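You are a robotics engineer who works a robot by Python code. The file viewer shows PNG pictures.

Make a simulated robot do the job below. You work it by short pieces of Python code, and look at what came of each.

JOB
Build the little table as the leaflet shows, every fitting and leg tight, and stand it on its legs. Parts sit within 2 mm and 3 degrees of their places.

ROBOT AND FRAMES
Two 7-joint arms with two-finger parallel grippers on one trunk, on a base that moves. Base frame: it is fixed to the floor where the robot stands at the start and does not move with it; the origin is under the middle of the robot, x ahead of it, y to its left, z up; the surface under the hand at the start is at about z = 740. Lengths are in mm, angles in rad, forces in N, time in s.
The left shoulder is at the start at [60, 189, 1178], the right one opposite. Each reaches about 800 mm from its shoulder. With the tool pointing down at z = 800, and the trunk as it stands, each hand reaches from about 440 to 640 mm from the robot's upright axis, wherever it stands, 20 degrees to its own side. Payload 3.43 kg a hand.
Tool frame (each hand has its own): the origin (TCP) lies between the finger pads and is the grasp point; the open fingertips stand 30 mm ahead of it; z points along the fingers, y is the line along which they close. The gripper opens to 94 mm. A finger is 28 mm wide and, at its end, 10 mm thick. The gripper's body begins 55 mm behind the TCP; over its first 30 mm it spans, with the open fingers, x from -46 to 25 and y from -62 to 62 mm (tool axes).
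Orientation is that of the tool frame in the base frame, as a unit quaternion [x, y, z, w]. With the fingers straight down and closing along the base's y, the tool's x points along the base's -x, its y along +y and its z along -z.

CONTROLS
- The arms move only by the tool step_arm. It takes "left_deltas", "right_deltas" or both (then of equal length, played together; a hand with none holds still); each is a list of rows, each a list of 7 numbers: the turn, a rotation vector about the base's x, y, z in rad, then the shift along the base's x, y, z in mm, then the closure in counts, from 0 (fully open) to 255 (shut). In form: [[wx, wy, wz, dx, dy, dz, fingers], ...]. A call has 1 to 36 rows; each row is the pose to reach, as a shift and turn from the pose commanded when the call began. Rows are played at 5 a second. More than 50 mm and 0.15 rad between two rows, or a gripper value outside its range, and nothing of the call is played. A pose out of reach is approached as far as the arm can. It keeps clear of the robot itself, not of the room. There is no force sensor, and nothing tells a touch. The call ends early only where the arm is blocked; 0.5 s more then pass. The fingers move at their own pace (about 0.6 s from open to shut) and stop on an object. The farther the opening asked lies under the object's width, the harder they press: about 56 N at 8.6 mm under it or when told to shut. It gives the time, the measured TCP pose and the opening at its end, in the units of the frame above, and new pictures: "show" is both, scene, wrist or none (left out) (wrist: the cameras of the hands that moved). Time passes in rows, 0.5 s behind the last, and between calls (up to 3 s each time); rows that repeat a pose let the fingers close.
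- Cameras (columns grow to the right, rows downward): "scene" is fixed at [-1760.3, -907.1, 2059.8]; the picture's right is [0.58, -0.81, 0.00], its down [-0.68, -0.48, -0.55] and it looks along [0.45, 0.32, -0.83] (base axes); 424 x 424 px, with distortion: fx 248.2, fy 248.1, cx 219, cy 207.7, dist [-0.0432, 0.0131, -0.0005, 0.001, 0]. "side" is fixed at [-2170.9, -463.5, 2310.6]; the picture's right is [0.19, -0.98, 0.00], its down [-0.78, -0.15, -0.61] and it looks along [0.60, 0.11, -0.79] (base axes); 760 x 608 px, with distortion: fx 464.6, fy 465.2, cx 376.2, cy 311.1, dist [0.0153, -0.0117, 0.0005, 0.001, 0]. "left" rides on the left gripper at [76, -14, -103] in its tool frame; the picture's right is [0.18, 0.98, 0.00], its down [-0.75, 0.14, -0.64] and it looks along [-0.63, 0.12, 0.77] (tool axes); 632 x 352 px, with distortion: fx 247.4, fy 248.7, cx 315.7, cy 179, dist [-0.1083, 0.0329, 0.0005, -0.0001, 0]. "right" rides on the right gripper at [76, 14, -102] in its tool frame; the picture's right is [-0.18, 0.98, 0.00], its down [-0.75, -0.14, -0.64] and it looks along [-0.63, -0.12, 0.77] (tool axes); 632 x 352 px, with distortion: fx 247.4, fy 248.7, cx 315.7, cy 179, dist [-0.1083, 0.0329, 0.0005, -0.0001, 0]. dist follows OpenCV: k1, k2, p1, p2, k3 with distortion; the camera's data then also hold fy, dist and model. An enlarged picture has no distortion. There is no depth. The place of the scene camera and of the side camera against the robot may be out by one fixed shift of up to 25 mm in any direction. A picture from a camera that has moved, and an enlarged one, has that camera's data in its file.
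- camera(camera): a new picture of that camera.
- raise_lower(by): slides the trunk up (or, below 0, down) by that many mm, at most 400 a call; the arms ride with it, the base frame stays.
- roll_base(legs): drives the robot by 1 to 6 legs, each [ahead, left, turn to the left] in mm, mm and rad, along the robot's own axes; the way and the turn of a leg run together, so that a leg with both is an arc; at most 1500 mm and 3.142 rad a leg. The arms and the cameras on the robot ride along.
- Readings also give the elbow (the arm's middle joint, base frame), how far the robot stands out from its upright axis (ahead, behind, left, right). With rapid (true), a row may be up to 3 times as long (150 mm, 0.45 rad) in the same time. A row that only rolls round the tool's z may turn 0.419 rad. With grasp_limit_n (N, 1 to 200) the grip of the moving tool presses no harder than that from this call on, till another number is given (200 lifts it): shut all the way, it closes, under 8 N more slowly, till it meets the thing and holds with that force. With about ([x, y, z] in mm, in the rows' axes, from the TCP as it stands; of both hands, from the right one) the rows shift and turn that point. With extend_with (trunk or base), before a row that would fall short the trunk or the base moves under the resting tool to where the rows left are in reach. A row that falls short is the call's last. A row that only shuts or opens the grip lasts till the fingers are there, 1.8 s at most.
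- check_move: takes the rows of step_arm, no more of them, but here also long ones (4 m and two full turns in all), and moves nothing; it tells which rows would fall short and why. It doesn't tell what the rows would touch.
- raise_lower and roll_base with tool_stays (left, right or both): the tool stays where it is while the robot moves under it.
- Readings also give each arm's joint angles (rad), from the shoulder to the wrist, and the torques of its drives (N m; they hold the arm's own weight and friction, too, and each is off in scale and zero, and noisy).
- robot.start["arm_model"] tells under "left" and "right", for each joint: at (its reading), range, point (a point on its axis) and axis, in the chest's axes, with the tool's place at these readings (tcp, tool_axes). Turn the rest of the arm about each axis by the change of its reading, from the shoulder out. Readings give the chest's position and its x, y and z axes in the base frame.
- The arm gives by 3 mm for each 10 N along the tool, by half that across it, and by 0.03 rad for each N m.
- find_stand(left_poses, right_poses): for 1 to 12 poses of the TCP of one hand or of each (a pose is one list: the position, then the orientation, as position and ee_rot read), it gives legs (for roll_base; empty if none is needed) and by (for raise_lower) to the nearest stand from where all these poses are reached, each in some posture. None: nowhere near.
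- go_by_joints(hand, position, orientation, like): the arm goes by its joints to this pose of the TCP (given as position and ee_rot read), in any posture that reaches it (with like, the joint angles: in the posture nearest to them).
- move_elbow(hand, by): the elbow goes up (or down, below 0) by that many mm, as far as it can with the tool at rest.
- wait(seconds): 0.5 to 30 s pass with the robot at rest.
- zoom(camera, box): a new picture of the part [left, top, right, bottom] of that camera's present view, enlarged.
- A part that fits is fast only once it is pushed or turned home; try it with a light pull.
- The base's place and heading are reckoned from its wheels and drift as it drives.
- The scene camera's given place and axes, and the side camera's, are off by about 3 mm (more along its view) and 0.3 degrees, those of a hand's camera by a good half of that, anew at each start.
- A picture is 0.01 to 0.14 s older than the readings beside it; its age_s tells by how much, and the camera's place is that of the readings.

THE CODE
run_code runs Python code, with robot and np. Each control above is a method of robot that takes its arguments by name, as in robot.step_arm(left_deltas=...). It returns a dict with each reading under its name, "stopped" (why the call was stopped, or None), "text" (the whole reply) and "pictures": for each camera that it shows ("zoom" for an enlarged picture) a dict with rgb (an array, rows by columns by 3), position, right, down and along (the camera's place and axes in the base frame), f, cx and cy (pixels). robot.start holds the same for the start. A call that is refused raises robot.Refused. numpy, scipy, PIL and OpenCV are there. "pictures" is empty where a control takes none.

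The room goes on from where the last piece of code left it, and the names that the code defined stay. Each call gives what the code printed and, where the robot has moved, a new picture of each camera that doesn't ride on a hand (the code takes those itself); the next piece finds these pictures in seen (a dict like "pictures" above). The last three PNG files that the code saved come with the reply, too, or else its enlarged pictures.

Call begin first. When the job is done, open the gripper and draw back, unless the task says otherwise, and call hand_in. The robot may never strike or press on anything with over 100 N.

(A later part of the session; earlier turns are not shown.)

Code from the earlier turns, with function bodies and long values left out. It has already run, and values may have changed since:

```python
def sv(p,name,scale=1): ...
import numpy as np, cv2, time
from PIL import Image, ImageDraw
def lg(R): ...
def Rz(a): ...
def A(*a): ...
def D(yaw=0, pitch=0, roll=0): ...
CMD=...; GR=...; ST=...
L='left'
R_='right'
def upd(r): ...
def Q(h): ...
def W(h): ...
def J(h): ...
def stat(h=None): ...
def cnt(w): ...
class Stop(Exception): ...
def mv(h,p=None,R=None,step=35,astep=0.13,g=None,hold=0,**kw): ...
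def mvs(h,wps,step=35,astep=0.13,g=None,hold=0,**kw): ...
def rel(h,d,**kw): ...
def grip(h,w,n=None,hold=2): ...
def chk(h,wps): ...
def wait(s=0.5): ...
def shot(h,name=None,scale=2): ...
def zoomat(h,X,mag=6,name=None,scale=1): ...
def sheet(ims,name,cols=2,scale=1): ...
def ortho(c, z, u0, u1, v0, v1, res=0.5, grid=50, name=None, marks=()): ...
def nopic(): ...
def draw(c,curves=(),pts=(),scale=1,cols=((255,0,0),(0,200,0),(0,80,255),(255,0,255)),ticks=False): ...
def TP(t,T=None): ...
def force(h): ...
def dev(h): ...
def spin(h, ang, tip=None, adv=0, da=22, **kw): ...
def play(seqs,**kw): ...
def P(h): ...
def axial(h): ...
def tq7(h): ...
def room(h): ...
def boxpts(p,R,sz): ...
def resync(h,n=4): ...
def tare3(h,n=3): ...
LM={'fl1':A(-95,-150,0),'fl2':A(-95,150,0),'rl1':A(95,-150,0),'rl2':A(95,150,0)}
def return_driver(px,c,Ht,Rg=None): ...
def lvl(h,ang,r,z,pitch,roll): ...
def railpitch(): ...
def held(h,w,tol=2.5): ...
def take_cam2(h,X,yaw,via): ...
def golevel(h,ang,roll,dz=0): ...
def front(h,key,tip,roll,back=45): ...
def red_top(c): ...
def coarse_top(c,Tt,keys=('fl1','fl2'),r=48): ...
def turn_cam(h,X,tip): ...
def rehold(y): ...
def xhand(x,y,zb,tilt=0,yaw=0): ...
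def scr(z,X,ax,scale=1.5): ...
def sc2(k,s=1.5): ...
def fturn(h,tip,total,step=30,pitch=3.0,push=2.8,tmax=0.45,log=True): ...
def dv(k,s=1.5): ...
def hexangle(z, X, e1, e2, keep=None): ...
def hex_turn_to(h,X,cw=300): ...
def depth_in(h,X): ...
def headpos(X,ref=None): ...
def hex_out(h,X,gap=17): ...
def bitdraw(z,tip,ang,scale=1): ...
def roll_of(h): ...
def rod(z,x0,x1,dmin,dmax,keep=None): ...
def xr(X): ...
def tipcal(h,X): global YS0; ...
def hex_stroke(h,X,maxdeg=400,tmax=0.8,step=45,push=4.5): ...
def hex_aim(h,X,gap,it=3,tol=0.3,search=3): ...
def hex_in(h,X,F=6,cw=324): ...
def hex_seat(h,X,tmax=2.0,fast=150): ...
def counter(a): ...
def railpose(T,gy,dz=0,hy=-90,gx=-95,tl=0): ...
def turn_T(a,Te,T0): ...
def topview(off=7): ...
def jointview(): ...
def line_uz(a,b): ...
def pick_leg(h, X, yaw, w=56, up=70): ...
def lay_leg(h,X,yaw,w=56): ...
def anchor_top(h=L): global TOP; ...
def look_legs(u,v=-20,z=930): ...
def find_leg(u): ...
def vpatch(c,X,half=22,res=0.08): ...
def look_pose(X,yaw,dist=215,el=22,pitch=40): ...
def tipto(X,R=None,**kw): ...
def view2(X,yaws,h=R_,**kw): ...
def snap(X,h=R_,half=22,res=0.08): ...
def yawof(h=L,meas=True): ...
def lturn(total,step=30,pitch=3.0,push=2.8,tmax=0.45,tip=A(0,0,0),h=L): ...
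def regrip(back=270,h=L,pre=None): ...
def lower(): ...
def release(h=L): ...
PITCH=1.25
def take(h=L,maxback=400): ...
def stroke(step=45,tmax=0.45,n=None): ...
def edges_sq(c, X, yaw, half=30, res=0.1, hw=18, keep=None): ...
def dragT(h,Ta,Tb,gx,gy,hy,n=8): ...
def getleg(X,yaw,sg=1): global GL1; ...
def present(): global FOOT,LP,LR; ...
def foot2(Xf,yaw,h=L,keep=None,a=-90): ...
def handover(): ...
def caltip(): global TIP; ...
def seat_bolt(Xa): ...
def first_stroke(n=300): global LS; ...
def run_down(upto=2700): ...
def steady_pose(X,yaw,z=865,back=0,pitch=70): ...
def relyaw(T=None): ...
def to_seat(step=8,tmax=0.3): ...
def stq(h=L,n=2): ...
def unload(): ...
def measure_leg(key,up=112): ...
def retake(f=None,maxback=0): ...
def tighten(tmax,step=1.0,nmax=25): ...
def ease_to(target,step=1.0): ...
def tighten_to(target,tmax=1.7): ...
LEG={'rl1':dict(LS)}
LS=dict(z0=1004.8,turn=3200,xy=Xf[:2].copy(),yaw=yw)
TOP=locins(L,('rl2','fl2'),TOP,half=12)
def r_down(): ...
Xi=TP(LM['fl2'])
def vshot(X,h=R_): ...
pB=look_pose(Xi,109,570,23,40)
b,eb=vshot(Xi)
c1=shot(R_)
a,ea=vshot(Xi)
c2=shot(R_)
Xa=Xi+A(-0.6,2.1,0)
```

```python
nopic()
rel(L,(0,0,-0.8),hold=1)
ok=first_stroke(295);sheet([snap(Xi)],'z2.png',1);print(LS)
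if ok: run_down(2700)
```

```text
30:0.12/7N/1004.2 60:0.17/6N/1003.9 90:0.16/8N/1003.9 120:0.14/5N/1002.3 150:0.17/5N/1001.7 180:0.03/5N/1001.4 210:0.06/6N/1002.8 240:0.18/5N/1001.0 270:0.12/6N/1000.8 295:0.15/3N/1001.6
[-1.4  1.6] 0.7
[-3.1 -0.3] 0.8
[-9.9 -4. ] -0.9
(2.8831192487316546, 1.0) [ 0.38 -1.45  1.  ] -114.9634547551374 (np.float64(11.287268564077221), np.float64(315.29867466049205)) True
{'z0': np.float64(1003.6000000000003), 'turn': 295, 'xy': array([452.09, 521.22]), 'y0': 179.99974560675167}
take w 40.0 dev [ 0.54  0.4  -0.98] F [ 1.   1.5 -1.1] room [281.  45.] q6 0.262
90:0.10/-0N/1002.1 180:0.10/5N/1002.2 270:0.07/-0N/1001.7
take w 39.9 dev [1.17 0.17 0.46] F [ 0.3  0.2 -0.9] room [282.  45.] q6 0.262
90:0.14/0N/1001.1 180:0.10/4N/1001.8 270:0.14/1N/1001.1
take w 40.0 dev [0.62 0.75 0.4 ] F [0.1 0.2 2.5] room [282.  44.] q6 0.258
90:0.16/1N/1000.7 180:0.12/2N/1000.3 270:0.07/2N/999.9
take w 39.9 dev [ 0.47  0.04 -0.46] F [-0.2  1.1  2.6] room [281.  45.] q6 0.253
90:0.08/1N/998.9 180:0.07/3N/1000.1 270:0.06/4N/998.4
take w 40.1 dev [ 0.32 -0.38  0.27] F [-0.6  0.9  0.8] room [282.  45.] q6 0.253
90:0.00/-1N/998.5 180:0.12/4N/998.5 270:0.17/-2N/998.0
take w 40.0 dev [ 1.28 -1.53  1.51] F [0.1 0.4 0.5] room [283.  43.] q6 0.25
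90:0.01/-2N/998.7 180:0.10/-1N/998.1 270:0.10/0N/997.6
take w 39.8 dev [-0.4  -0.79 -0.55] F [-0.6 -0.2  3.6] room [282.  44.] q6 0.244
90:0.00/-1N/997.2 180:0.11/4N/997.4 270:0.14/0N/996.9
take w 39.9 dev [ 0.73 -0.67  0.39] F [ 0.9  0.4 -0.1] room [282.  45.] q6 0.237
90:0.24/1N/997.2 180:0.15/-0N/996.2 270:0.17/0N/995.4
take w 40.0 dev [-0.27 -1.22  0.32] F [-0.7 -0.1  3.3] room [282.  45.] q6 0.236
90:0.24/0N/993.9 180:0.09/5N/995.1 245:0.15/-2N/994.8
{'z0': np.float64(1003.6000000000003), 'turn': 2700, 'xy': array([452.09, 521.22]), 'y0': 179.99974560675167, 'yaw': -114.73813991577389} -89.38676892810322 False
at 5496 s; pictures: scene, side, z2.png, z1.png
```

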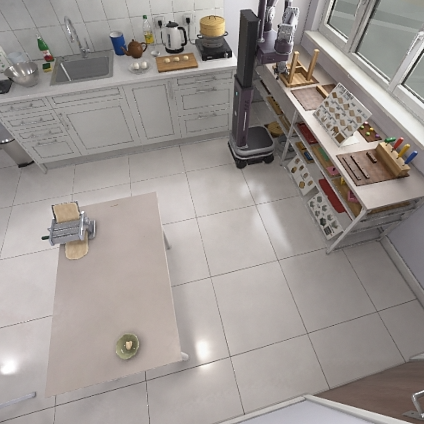

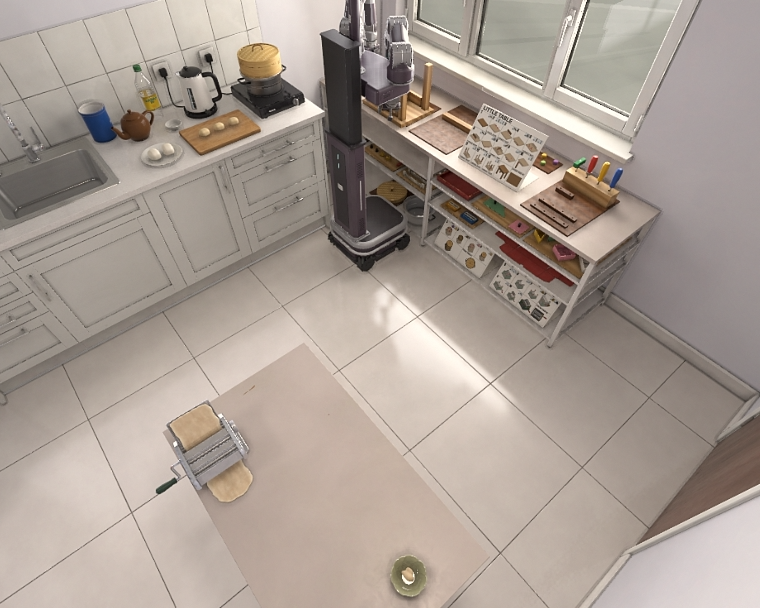

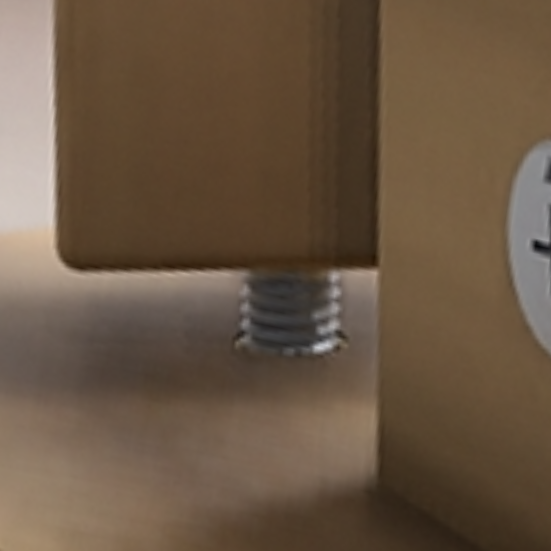

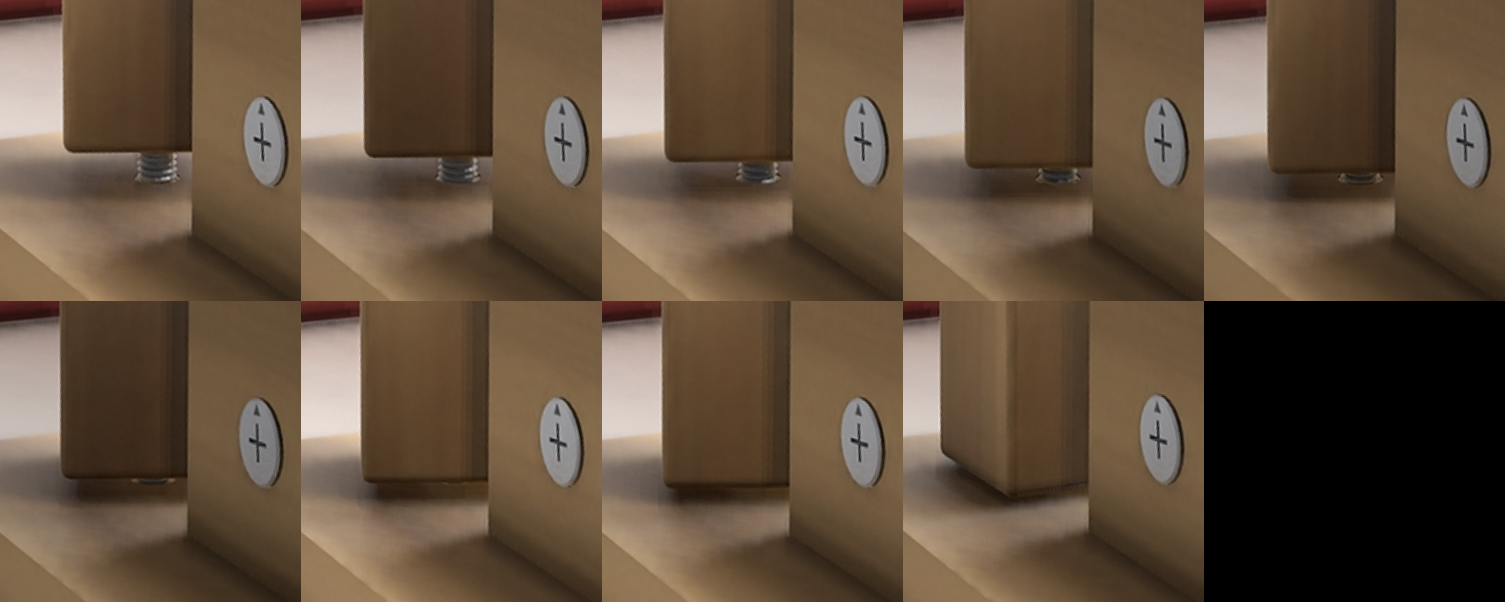

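```python
nopic()
X1=TP(LM['fl1']);y1=TOP[3]-1.5+90
def steady_on(X,y,z=865):
    mv(R_,*steady_pose(X,y,z=z,back=75),step=20,astep=.08,g=cnt(70),hold=2);resync(R_);mv(R_,*steady_pose(X,y,z=z,back=45),hold=2)
    c=shot(R_);sv(dict(rgb=draw(c,[boxpts(A(X[0],X[1],905.4),Rz(y),(36,36,269))],scale=1.5)),'z1.png');tare3(R_,2)
    for b in (25,12,0):
        mv(R_,*steady_pose(X,y,z=z,back=b),step=10,hold=1)
        if np.linalg.norm(force(R_))>9: raise Stop('touch')
    print('steady',grip(R_,0,hold=6),dev(R_),force(R_).round(1))
mv(R_,A(375,100,885),D(60,50),step=25,astep=.1)
steady_on(X1,y1)
to_seat(step=5,tmax=0.45)
```

```text
resync right [-1.02  0.94 -0.8 ] [-0.13  0.23  0.1 ]
steady 35.5 [ 0.57 -1.92  1.  ] [ 3.5  2.6 -1. ]
take w 40.4 dev [ 0.8  -0.74  0.98] F [-1.5 -0.1  0.8] room [307.  19.] q6 0.236
take w 40.2 dev [-0.47 -0.72  1.51] F [ 1.2 -0.2  0.2] room [308.  19.] q6 0.237
seat at 3205 rel 37.1 tq 0.80 40.2
at 5583 s; pictures: scene, side, z1.png
```

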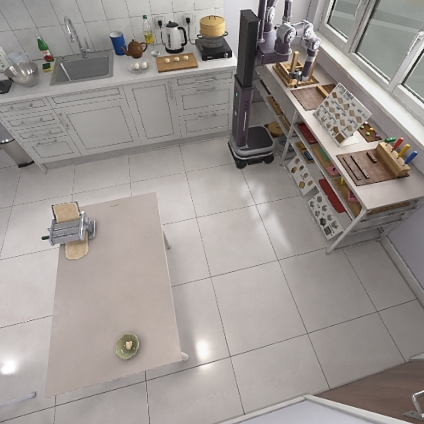

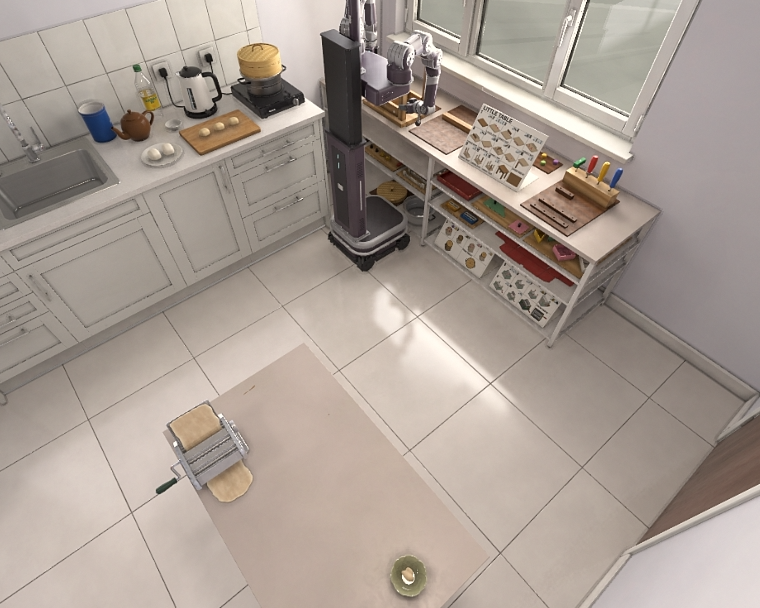

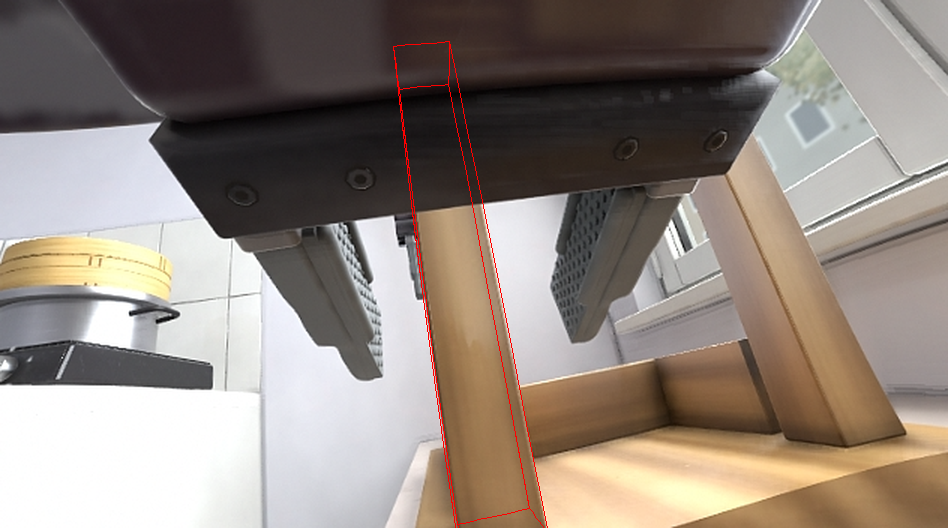

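```python
nopic()
tighten(1.9,1.0);unload();f=measure_leg('fl2')
def fixturn():
    LS['turn']+=((LS['y0']-yawof())-LS['turn']+45)%90-45
def take_cw(h=L):
    y=yawof(h,False)
    mv(h,A(*LS['xy'],LS['z0']-PITCH*LS['turn']/360),D(y))
    ro=room(h)[0]-1;b=(y-LS['yaw'])%90+90*np.floor((ro-(y-LS['yaw'])%90)/90)
    spin(h,b,da=23);play({h:[(*CMD[h],GR[h])]});tare3(h,2)
    w=grip(h,0,hold=5)
    if abs(w-40)>1.5: raise Stop('bad grip')
def unturn(total,step=90,push=0.3):
    done=0;out=[]
    while done<total-1e-6:
        st=min(step,total-done);a=axial(L);spin(L,-st,None,-PITCH*st/360+np.clip(0.25*(push-a[1]),-0.4,0.4));done+=st;LS['turn']-=st;a=axial(L)
        out.append('%d:%.2f/%.0fN/%.1f'%(LS['turn'],tq7(L),a[0],P(L)[2]))
    print(' '.join(out),W(L))
def unscrew_to(upto):
    while LS['turn']>upto+3:
        release();fixturn();take_cw();unturn(min(room(L)[1]-3,270,LS['turn']-upto))
retake(f);fixturn();print(LS)
for k in range(8): spin(L,-2);print(round(stq(),2),W(L),end=' | ')
fixturn();unscrew_to(304);print(LS,yawof(),room(L))
```

```text
36.2:0.80/40.2 35.2:0.93/40.2 34.6:1.18/40.2 33.9:1.33/40.3 33.3:1.59/40.3 32.3:1.70/40.3 31.6:1.79/40.7 30.3:2.00/41.3 [ 1.23 -0.88  1.  ]
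unloaded rel 33.3 40.0 -0.0
fl2 foot [-1.16  2.65] rel yaw 33.53 35.37
retake 40.0 [1.17 0.17 1.73] -0.29
{'z0': np.float64(1003.6000000000003), 'turn': 3206.766335730851, 'xy': array([452.09, 521.22]), 'y0': 179.99974560675167, 'yaw': np.float64(-56.7652466932299)}
-1.17 40.1 | -2.06 40.1 | -1.75 40.1 | -0.83 40.1 | -0.04 39.8 | -0.15 39.8 | 0.04 39.8 | -0.11 39.8 | 3100:0.15/3N/996.1 3010:0.12/2N/996.6 2954:0.20/-0N/995.8 40.1
2864:0.20/-2N/994.2 2774:0.10/4N/997.4 2684:0.15/-0N/997.7 40.2
2594:0.24/1N/996.7 2504:0.18/0N/998.8 2414:0.17/1N/998.1 40.1
2324:0.23/-2N/997.9 2234:0.21/1N/998.0 2145:0.16/-1N/998.5 39.8
2054:0.17/-2N/998.1 1964:0.04/-1N/1000.0 1874:0.16/-1N/1000.6 40.1
1784:0.27/1N/999.2 1694:0.18/0N/1000.8 1604:0.09/-1N/1001.1 39.9
1514:0.11/-1N/1000.4 1424:0.25/2N/1002.2 1335:0.18/-0N/1001.2 40.2
1245:0.27/-3N/1001.3 1155:0.14/-1N/1003.0 1065:0.18/2N/1003.4 39.8
975:0.18/-1N/1002.4 885:0.12/1N/1003.3 795:0.14/1N/1003.6 40.1
705:0.08/-3N/1004.0 615:0.05/-0N/1004.0 525:0.10/0N/1004.8 40.0
435:0.11/-2N/1004.4 345:0.19/2N/1005.7 304:0.08/-3N/1005.8 39.9
{'z0': np.float64(1003.6000000000003), 'turn': np.float64(304.0), 'xy': array([452.09, 521.22]), 'y0': 179.99974560675167, 'yaw': -165.3787398022345} 145.80095096677778 (np.float64(271.410107553471), np.float64(55.175835671098284))
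at 5782 s; pictures: scene, side
```

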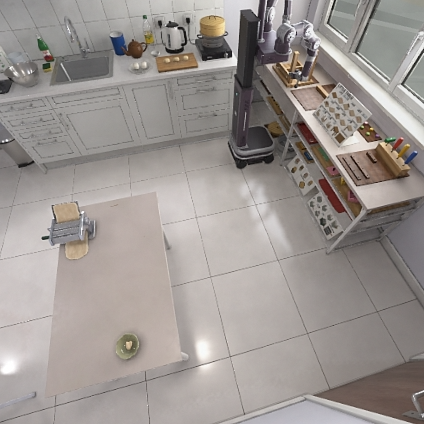

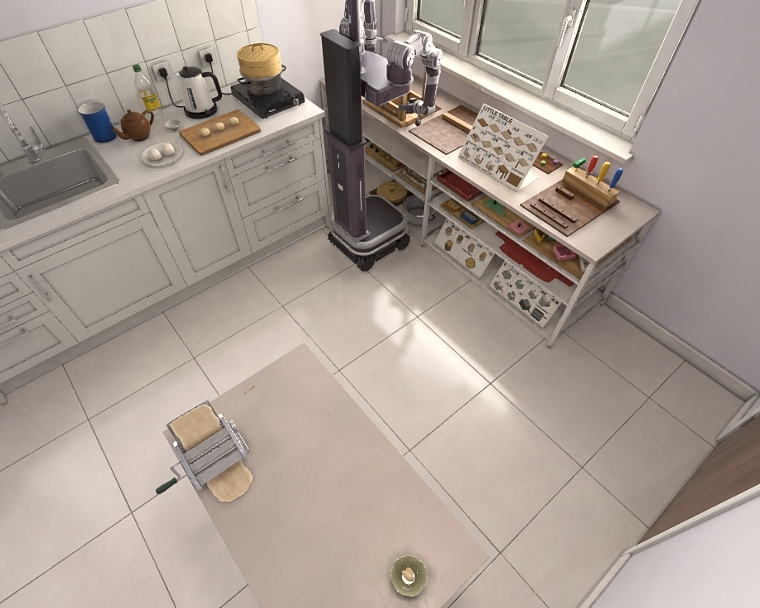

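```python
nopic()
def pulltest(F=6,up=1.5,n=5):
    p0=CMD[L][0].copy();z1=P(L)[2];a0=axial(L)[0]
    for i in range(n):
        rel(L,(0,0,up),hold=1);a=axial(L)
        if a[0]<-F or P(L)[2]-z1>2.2: break
    r=P(L)[2]-z1;mv(L,p0,hold=2);ok=a[0]<-F and r<2.2;print('pull at turn %d: %.0f N, rose %.1f'%(LS['turn'],a[0],r),ok);return ok
release();fixturn();take_cw();unturn(LS['turn']-213)
if pulltest():
    release();fixturn();take_cw();print(yawof(),room(L),LS['turn'])
    unturn(90);ok=pulltest()
    if ok: unturn(60);ok=pulltest()
    if ok: unturn(40);ok=pulltest()
print(yawof(),room(L),LS['turn'],dev(L))
```

```text
214:0.16/-0N/1005.1 213:0.07/-0N/1005.2 40.1
pull at turn 213: -8 N, rose 0.4 True
-122.7289696955398 (np.float64(4.984732817638172), np.float64(321.60121040693105)) 212.82042291090337
122:0.12/2N/1006.1 40.0
pull at turn 122: -9 N, rose 0.8 True
62:0.12/3N/1006.2 40.0
pull at turn 62: -6 N, rose 1.0 True
22:0.14/3N/1008.1 40.0
pull at turn 22: -13 N, rose -0.6 True
66.90152165581472 (np.float64(194.11810099032292), np.float64(132.46784223424635)) 22.820422910903375 [ 1.8  -0.48  2.87]
at 5813 s; pictures: scene, side
```

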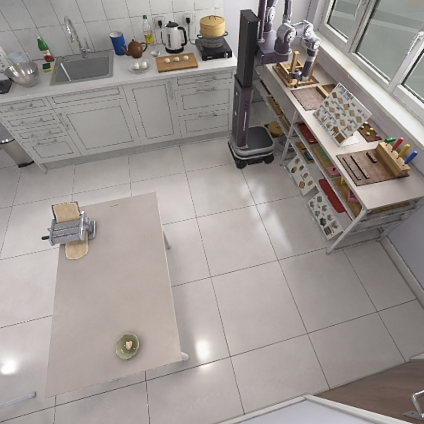

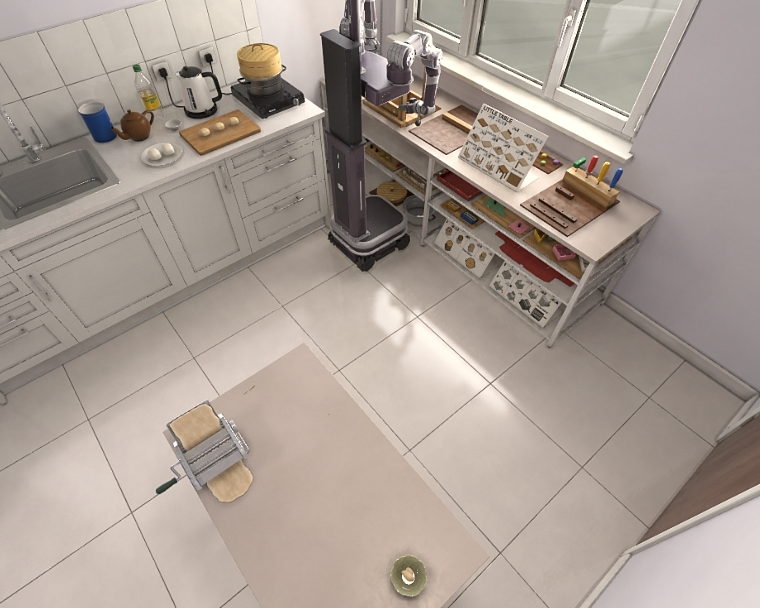

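```python
nopic()
unturn(35);ok=pulltest()
unturn(147.9-yawof(L,False));ok=pulltest()
print(yawof(),room(L),LS['turn'],dev(L),axial(L))
```

```text
-12:0.06/2N/1007.5 40.0
pull at turn -12: -7 N, rose 0.1 True
-58:0.12/-1N/1007.7 40.0
pull at turn -58: -1 N, rose 3.2 False
147.91259962690904 (np.float64(273.70193873399427), np.float64(52.88400449057499)) -58.06182405495717 [1.05 1.02 3.89] (6.132646298647238, 3.888656493810086)
at 5819 s; pictures: scene, side
```

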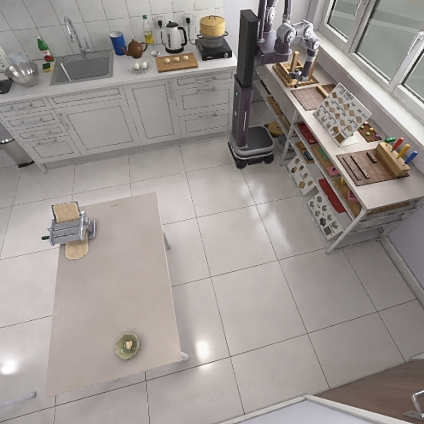

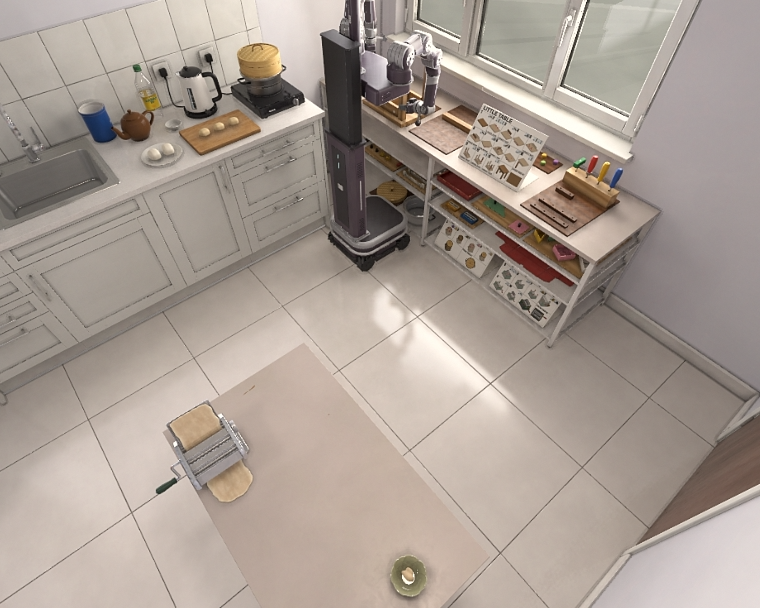

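```python
nopic()
print(P(L))
if P(L)[2]>1008.8: raise Stop('not in mouth?')
for k in range(4):
    if axial(L)[0]>8.5: break
    rel(L,(0,0,-0.7),hold=2)
print(P(L),axial(L),yawof())
xy=LS['xy'].copy();TIP=A(0,0,236.)
ok=first_stroke(268);LS['xy']=xy;LS['z0']=1003.6;print(LS)
def run_down(upto=2700,pics=True):
    ims=[];hit=False
    while LS['turn']<upto-20 and not hit:
        release();fixturn();take();n=min(270 if room(L)[0]>272 else room(L)[0]-3,upto-LS['turn']);hit=stroke(step=90,tmax=0.6,n=n)
        if pics: ims.append(snap(Xi,half=30,res=.2))
    if pics: sheet(ims,'z1.png',5)
    print(LS,yawof(),hit)
if ok: run_down(3120,False)
```

```text
[ 453.14  522.25 1009.6 ]
Traceback (most recent call last):
  File "code391", line 3, in <module>
    if P(L)[2]>1008.8: raise Stop('not in mouth?')
                       ^^^^^^^^^^^^^^^^^^^^^^^^^^^
Stop: not in mouth?
at 5819 s; pictures: none, as the robot has not moved
```

```python
nopic()
rel(L,(0,0,8),step=4,hold=2);print(axial(L),dev(L))
grip(R_,70,hold=3);mv(R_,*steady_pose(X1,y1,back=80),step=15)
pB=look_pose(Xi,111,570,23,40)
mvs(R_,[(A(540,60,950),D(80,50)),pB],step=25,astep=.1,g=cnt(94),hold=2);b,eb=vshot(Xi);print(dev(L))
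mvs(R_,[(A(500,40,950),D(70,45)),(A(380,100,900),D(55,45))],step=25,astep=.1,hold=1)
def frontview():
    for p,R in ((A(345,225,875),D(60,45)),(A(345,200,870),D(60,45)),(A(340,170,870),D(60,45)),(A(340,140,870),D(62,45))):
        try: mv(R_,p,R,step=25,astep=.1,hold=2);break
        except Stop as e: print(e)
frontview();a,ea=vshot(Xi);print(ea,eb,dev(L),CMD[L][0],np.degrees(lg(Q(L)@CMD[L][1].T)));sheet([a,b],'z1.png',2)
```

```text
(-0.6633798167541601, 1.588656493809969) [0.97 0.39 1.59]
[0.9  0.46 1.59]
[ 0.91 -0.42  0.  ] [ 0.93  0.36 -0.  ] [ 0.45 -0.8   1.19] [ 452.09  521.22 1013.71] [-0.47  0.07  0.01]
at 5832 s; pictures: scene, side, z1.png
```

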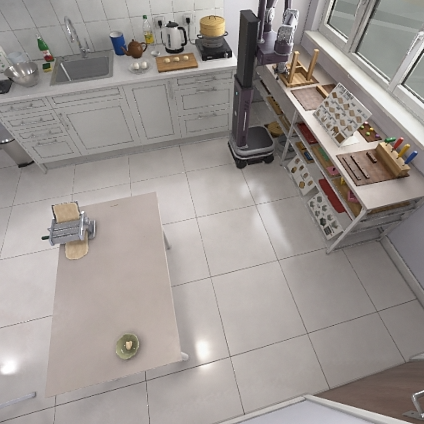

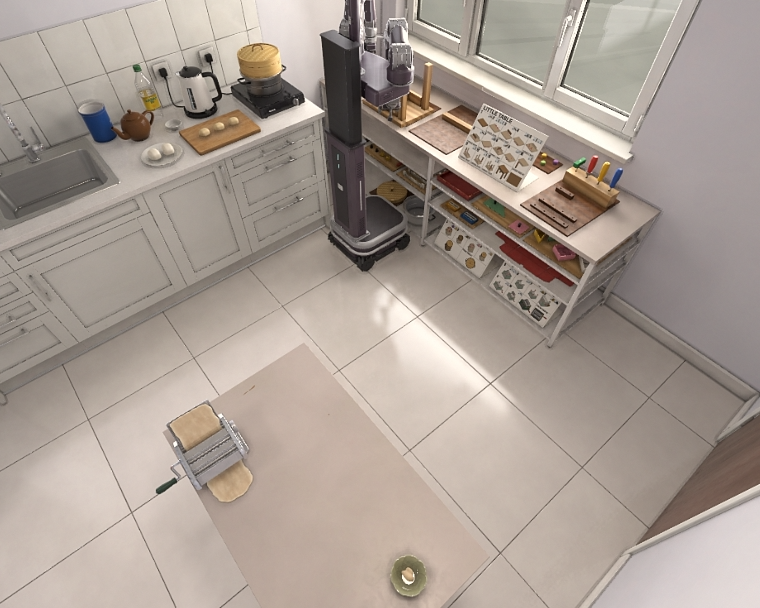

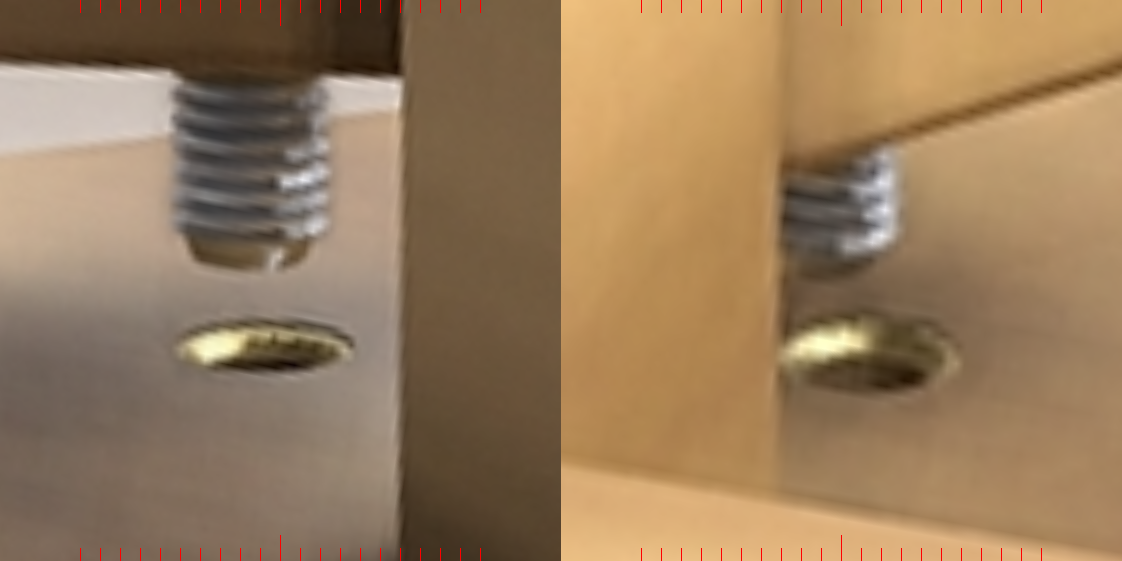

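```python
nopic()
TIP=A(0,0,237.7);Xa=A(452.09+1.5,521.22+1.8,770.9);tare3(L,2);seat_bolt(Xa);print(yawof(),P(L))
```

```text
1.5 [-0.7  2.9] [0.7  0.48 2.9 ] [ 0.1 -0.2  0.7]
0 [-0.2  1.9] [ 1.32 -0.59  1.9 ] [ 0.1 -0.1  0.2]
-1.5 [0.3 1.5] [0.49 0.69 1.5 ] [-0.7  0.8 -0.3]
-3 [-1.3  3.7] [-0.09 -0.14  3.7 ] [-1.5 -0.1  1.3]
-4.5 [4.8 3.2] [ 0.62 -0.3   3.2 ] [ 0.6  0.6 -4.8]
-6 [8.5 4.6] [ 0.54 -0.51  4.6 ] [-0.3  0.1 -8.5]
148.07364514216744 [ 454.13  522.51 1007.2 ]
at 5837 s; pictures: scene, side, z1.png
```

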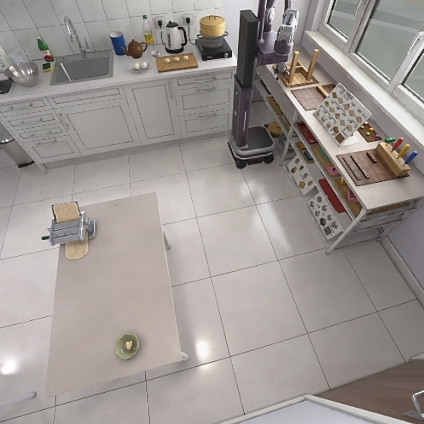

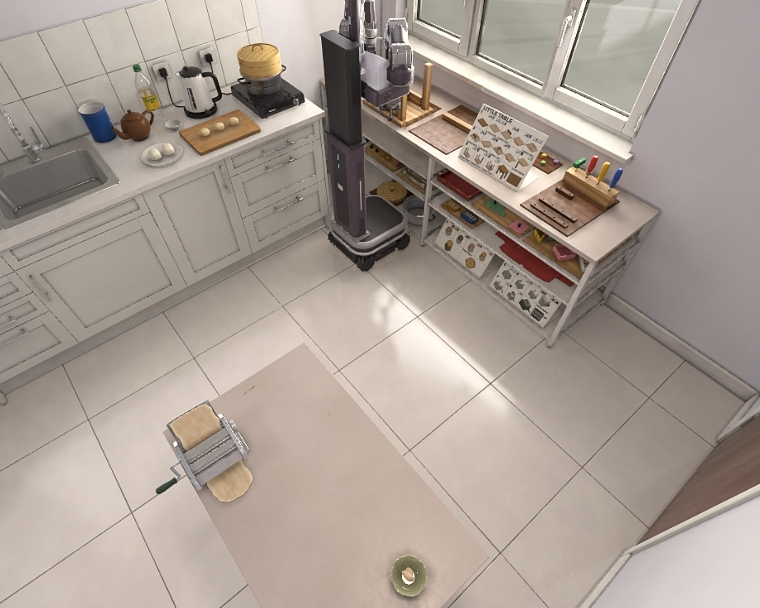

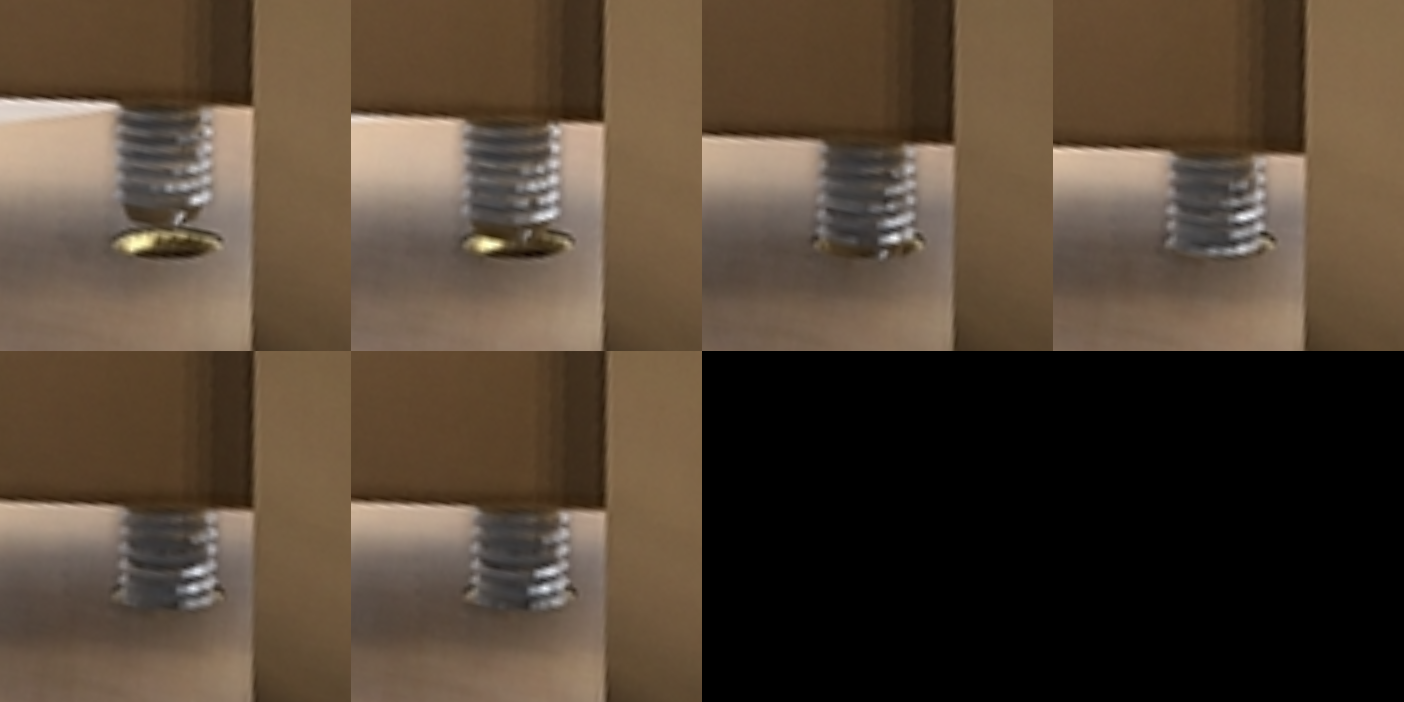

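```python
nopic()
rel(L,(0,0,-0.6),hold=1)
ok=first_stroke(268);LS['z0']=1004.5;print(LS)
def run_down(upto=2700,pics=True):
    ims=[];hit=False
    while LS['turn']<upto-20 and not hit:
        release();fixturn();take();n=min(270 if room(L)[0]>272 else room(L)[0]-3,upto-LS['turn']);hit=stroke(step=90,tmax=0.6,n=n)
        if pics: ims.append(snap(Xi,half=30,res=.2))
    if pics: sheet(ims,'z2.png',6)
    print(LS,yawof(),hit)
import io,contextlib
def quiet(f,*a,**k):
    b=io.StringIO()
    try:
        with contextlib.redirect_stdout(b): return f(*a,**k)
    finally: print('\n'.join(b.getvalue().split('\n')[-5:]))
if ok:
    quiet(run_down,3100)
    mv(R_,A(375,100,885),D(60,50),step=25,astep=.1);steady_on(X1,y1)
    to_seat(step=4,tmax=0.45)
```

```text
30:0.12/8N/1006.9 60:0.07/7N/1007.4 90:0.22/7N/1007.2 120:0.14/2N/1007.3 150:0.12/5N/1006.8 180:0.12/6N/1006.6 210:0.09/3N/1007.0 240:0.15/4N/1006.9 268:0.23/4N/1006.8
[-3.2  0.4] -0.8
[-9.9 -0.6] 0.2
(-1.6840252453926088, 1.000000000000021) [ 0.18 -1.    1.  ] -119.95682390194679 (np.float64(7.62033867523995), np.float64(318.9656045493293)) True
{'z0': 1004.5, 'turn': 268, 'xy': array([453.59, 523.02]), 'y0': 148.07364514216744}
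90:0.05/-3N/995.3 180:0.03/2N/995.6 270:0.08/-0N/995.2
take w 39.9 dev [ 1.25 -0.52  1.9 ] F [ 1.4 -0.2 -0.4] room [277.  49.] q6 0.243
90:0.23/-0N/994.3 132:0.11/1N/994.8
{'z0': 1004.5, 'turn': 3100.0, 'xy': array([453.59, 523.02]), 'y0': 148.07364514216744, 'yaw': -119.50311439257169} 18.17905415400303 False

resync right [ 0.02 -0.14 -0.37] [-0.08  0.05 -0.19]
steady 35.7 [0.18 0.06 1.  ] [-0.4  2.8 -1.1]
take w 39.9 dev [ 0.62 -0.02  1.76] F [ 0.9  0.4 -0.8] room [235.  92.] q6 0.251
seat at 3208.0 rel 1.8 tq 1.14 40.2
at 6054 s; pictures: scene, side, z2.png, z1.png
```

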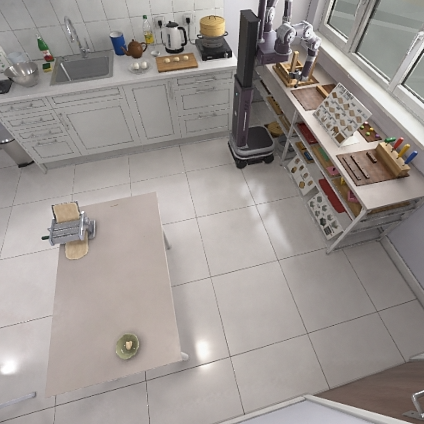

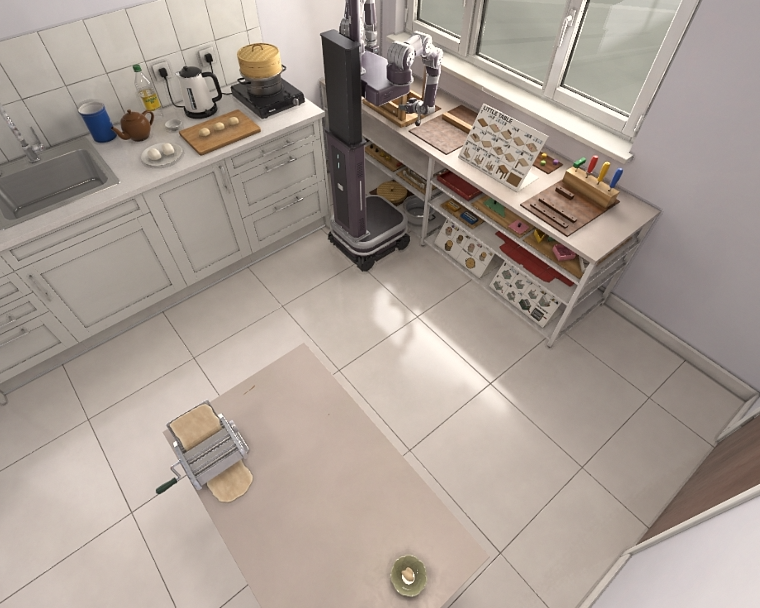

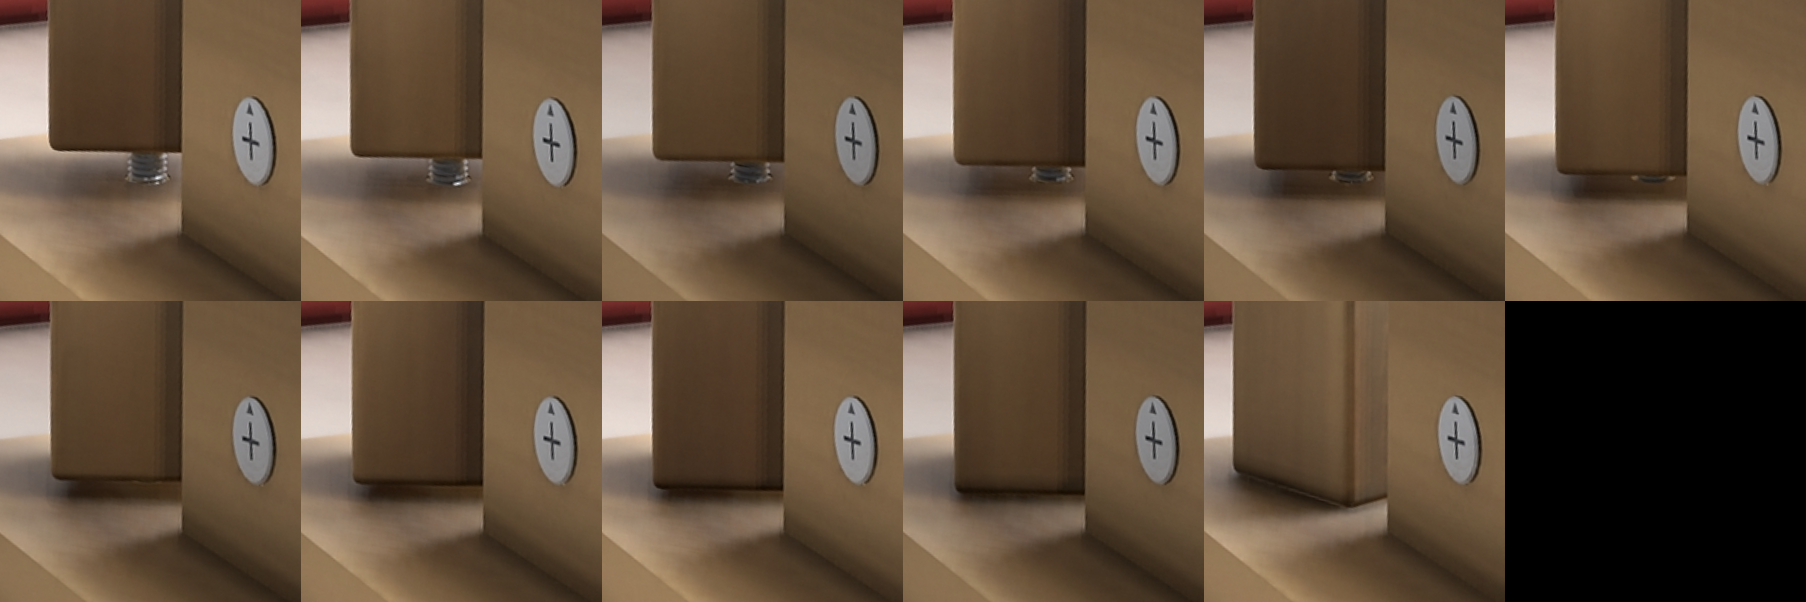

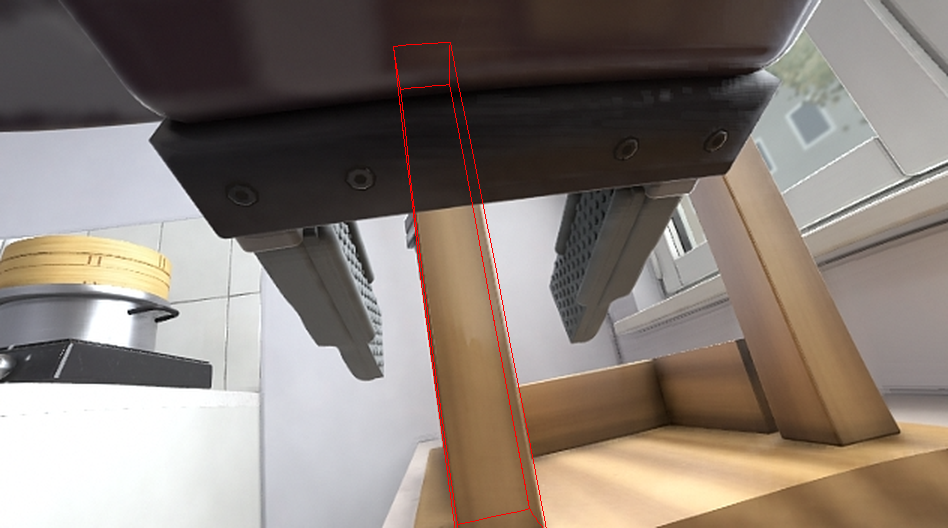

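```python
nopic()
tighten(1.95,0.8);unload();f=measure_leg('fl2');LEG['fl2']=dict(LS)
mv(L,A(500,380,1115),D(0),g=cnt(94),hold=2);resync(L);mv(L,A(500,380,1115),D(0),hold=2)
c=shot(L);o=ortho(c,770.9,350,800,60,620,0.6,name='z1.png',marks=[TP(LM[k]) for k in LM]);stat()
```

```text
1.3:1.23/40.2 0.7:1.36/40.2 0.1:1.50/40.2 -0.4:1.56/40.2 -1.0:1.78/40.2 -1.7:1.86/40.0 -2.4:2.04/40.0 [-0.23  0.35  1.  ]
unloaded rel -0.9 39.8 -0.27
fl2 foot [-1.19  3.22] rel yaw -1.12 35.12
resync left [ 1.34 -1.25  2.7 ] [0.28 0.23 0.04]
left p [ 499.19  380.52 1115.5 ] err [-0.81  0.52  0.5 ] rerr [0.28 0.23 0.04] w 94.2 q [ 0.19  0.29  0.55  1.84 -0.01  0.47 -0.17]
right p [450.23 195.42 866.  ] err [-0.17  0.28  1.  ] rerr [ 0.24 -0.21 -0.3 ] w 35.2 q [-0.23  1.58  0.46  1.23 -1.26 -1.26 -0.14]
base [101.9  124.82  -0.  ] chest z 1312.4 t 6070.0
at 6070 s; pictures: scene, side, z1.png
```

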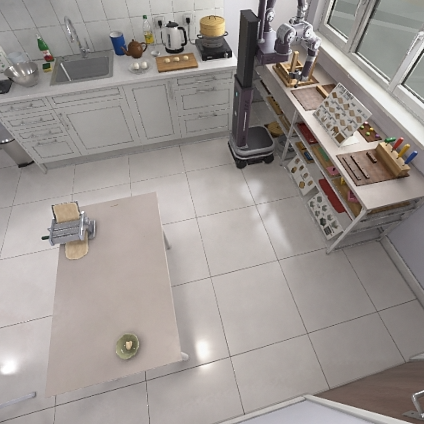

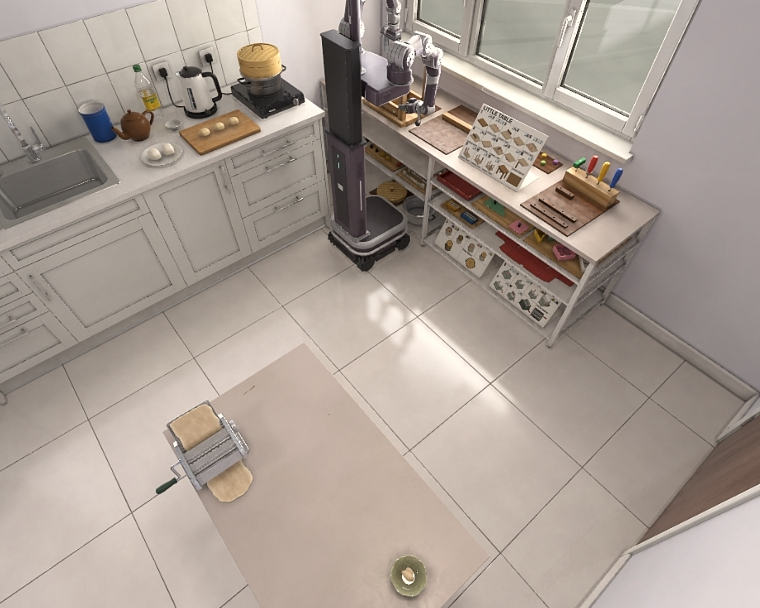

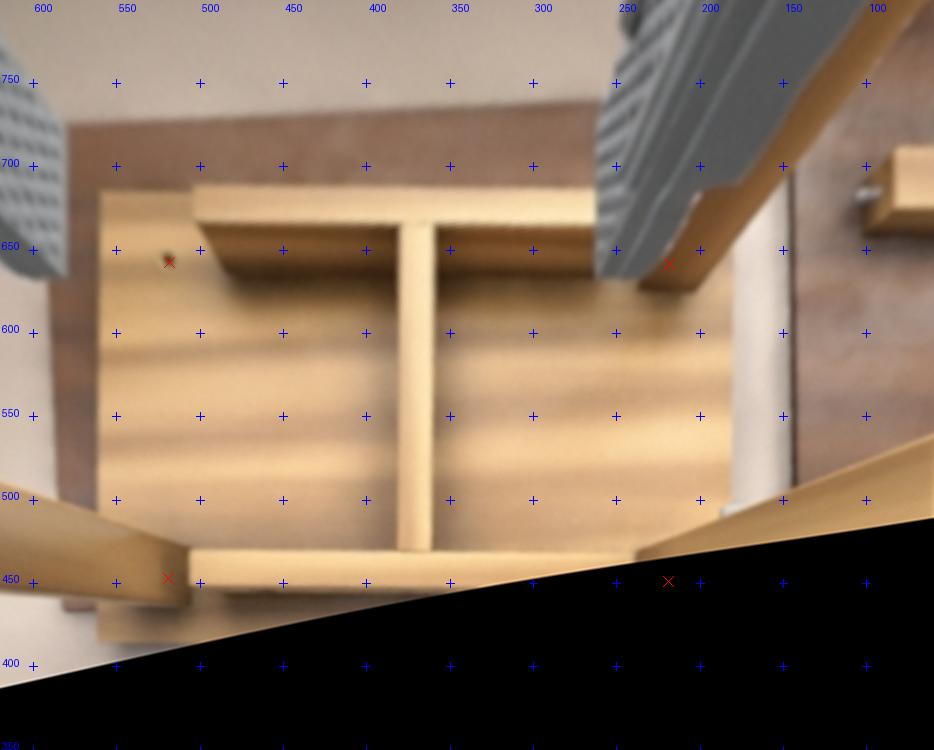

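```python
nopic()
grip(R_,70,hold=3);mv(R_,*steady_pose(X1,y1,back=80),step=15)
upd(robot.raise_lower(by=float(1235-ST['chest position'][2]),tool_stays='both'));wait(1);resync(L);resync(R_)
X2=TP(LM['rl1']);y2=TOP[3]-2.3+90
steady_on(X2,y2,z=882)
def over_leg(key,yaw,hy=0):
    X=TP(LM[key]);mv(L,A(*CMD[L][0][:2],1110));mv(L,A(X[0],X[1],1105),D(yaw+hy),g=cnt(74),hold=2);resync(L);mv(L,A(X[0],X[1],1105),D(yaw+hy),hold=2)
    Xf,yw=foot2(X+A(0,0,269),yaw,a=90);print(key,Xf,'rel %.2f'%(yw-TOP[3]));return Xf,yw
Xf,yw=over_leg('fl1',TOP[3]-1.5)
LS=dict(z0=1004.8,turn=3196.7,xy=Xf[:2].copy(),yaw=yw,y0=134.9)
retake()
for k in range(7): spin(L,-2);print(round(stq(),2),W(L),end=' | ')
fixturn();quiet(unscrew_to,225);print(LS,yawof(),room(L),J(L))
```

```text
resync left [-0.61  0.96 -0.5 ] [ 0.14 -0.35  0.15]
resync right [ 0.08 -0.31 -0.02] [ 0.15 -0.14  0.2 ]
resync right [-0.8  -0.54 -0.1 ] [ 0.12 -0.16 -0.04]
steady 35.6 [ 1.1  -0.01 -0.4 ] [ 1.8 -0.2 -2.2]
resync left [-0.17  0.34 -1.12] [0.13 0.3  0.2 ]
foot2 [ 0.2   4.08 -1.19] [0.13 0.13] -1.8 -2.08
fl1 [ 451.35  223.21 1038.71] rel -1.65
retake 39.8 [-1.16  0.78  0.8 ] -0.19
-0.93 39.9 | -1.63 40.3 | -1.53 40.3 | -0.26 40.4 | -0.26 40.0 | -0.1 40.0 | -0.09 40.0 | 1207:0.06/-1N/1001.2 1117:0.06/-0N/1002.7 1027:0.24/2N/1002.9 40.0
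937:0.08/1N/1003.2 847:0.12/-2N/1001.9 757:0.12/-0N/1003.8 40.1
669:0.05/-4N/1003.6 579:0.04/1N/1005.6 489:0.02/0N/1004.1 40.2
400:0.07/-1N/1005.7 310:0.18/-1N/1006.7 225:0.01/-0N/1007.0 39.8

{'z0': 1004.8, 'turn': 225.0, 'xy': array([451.35, 223.21]), 'yaw': 94.61571454798283, 'y0': 134.9} 89.48428628349068 (np.float64(271.467403332984), np.float64(55.11853989158521)) [-0.32  0.25  0.65  1.94 -0.01  0.29  1.89]
at 6286 s; pictures: scene, side, z1.png
```

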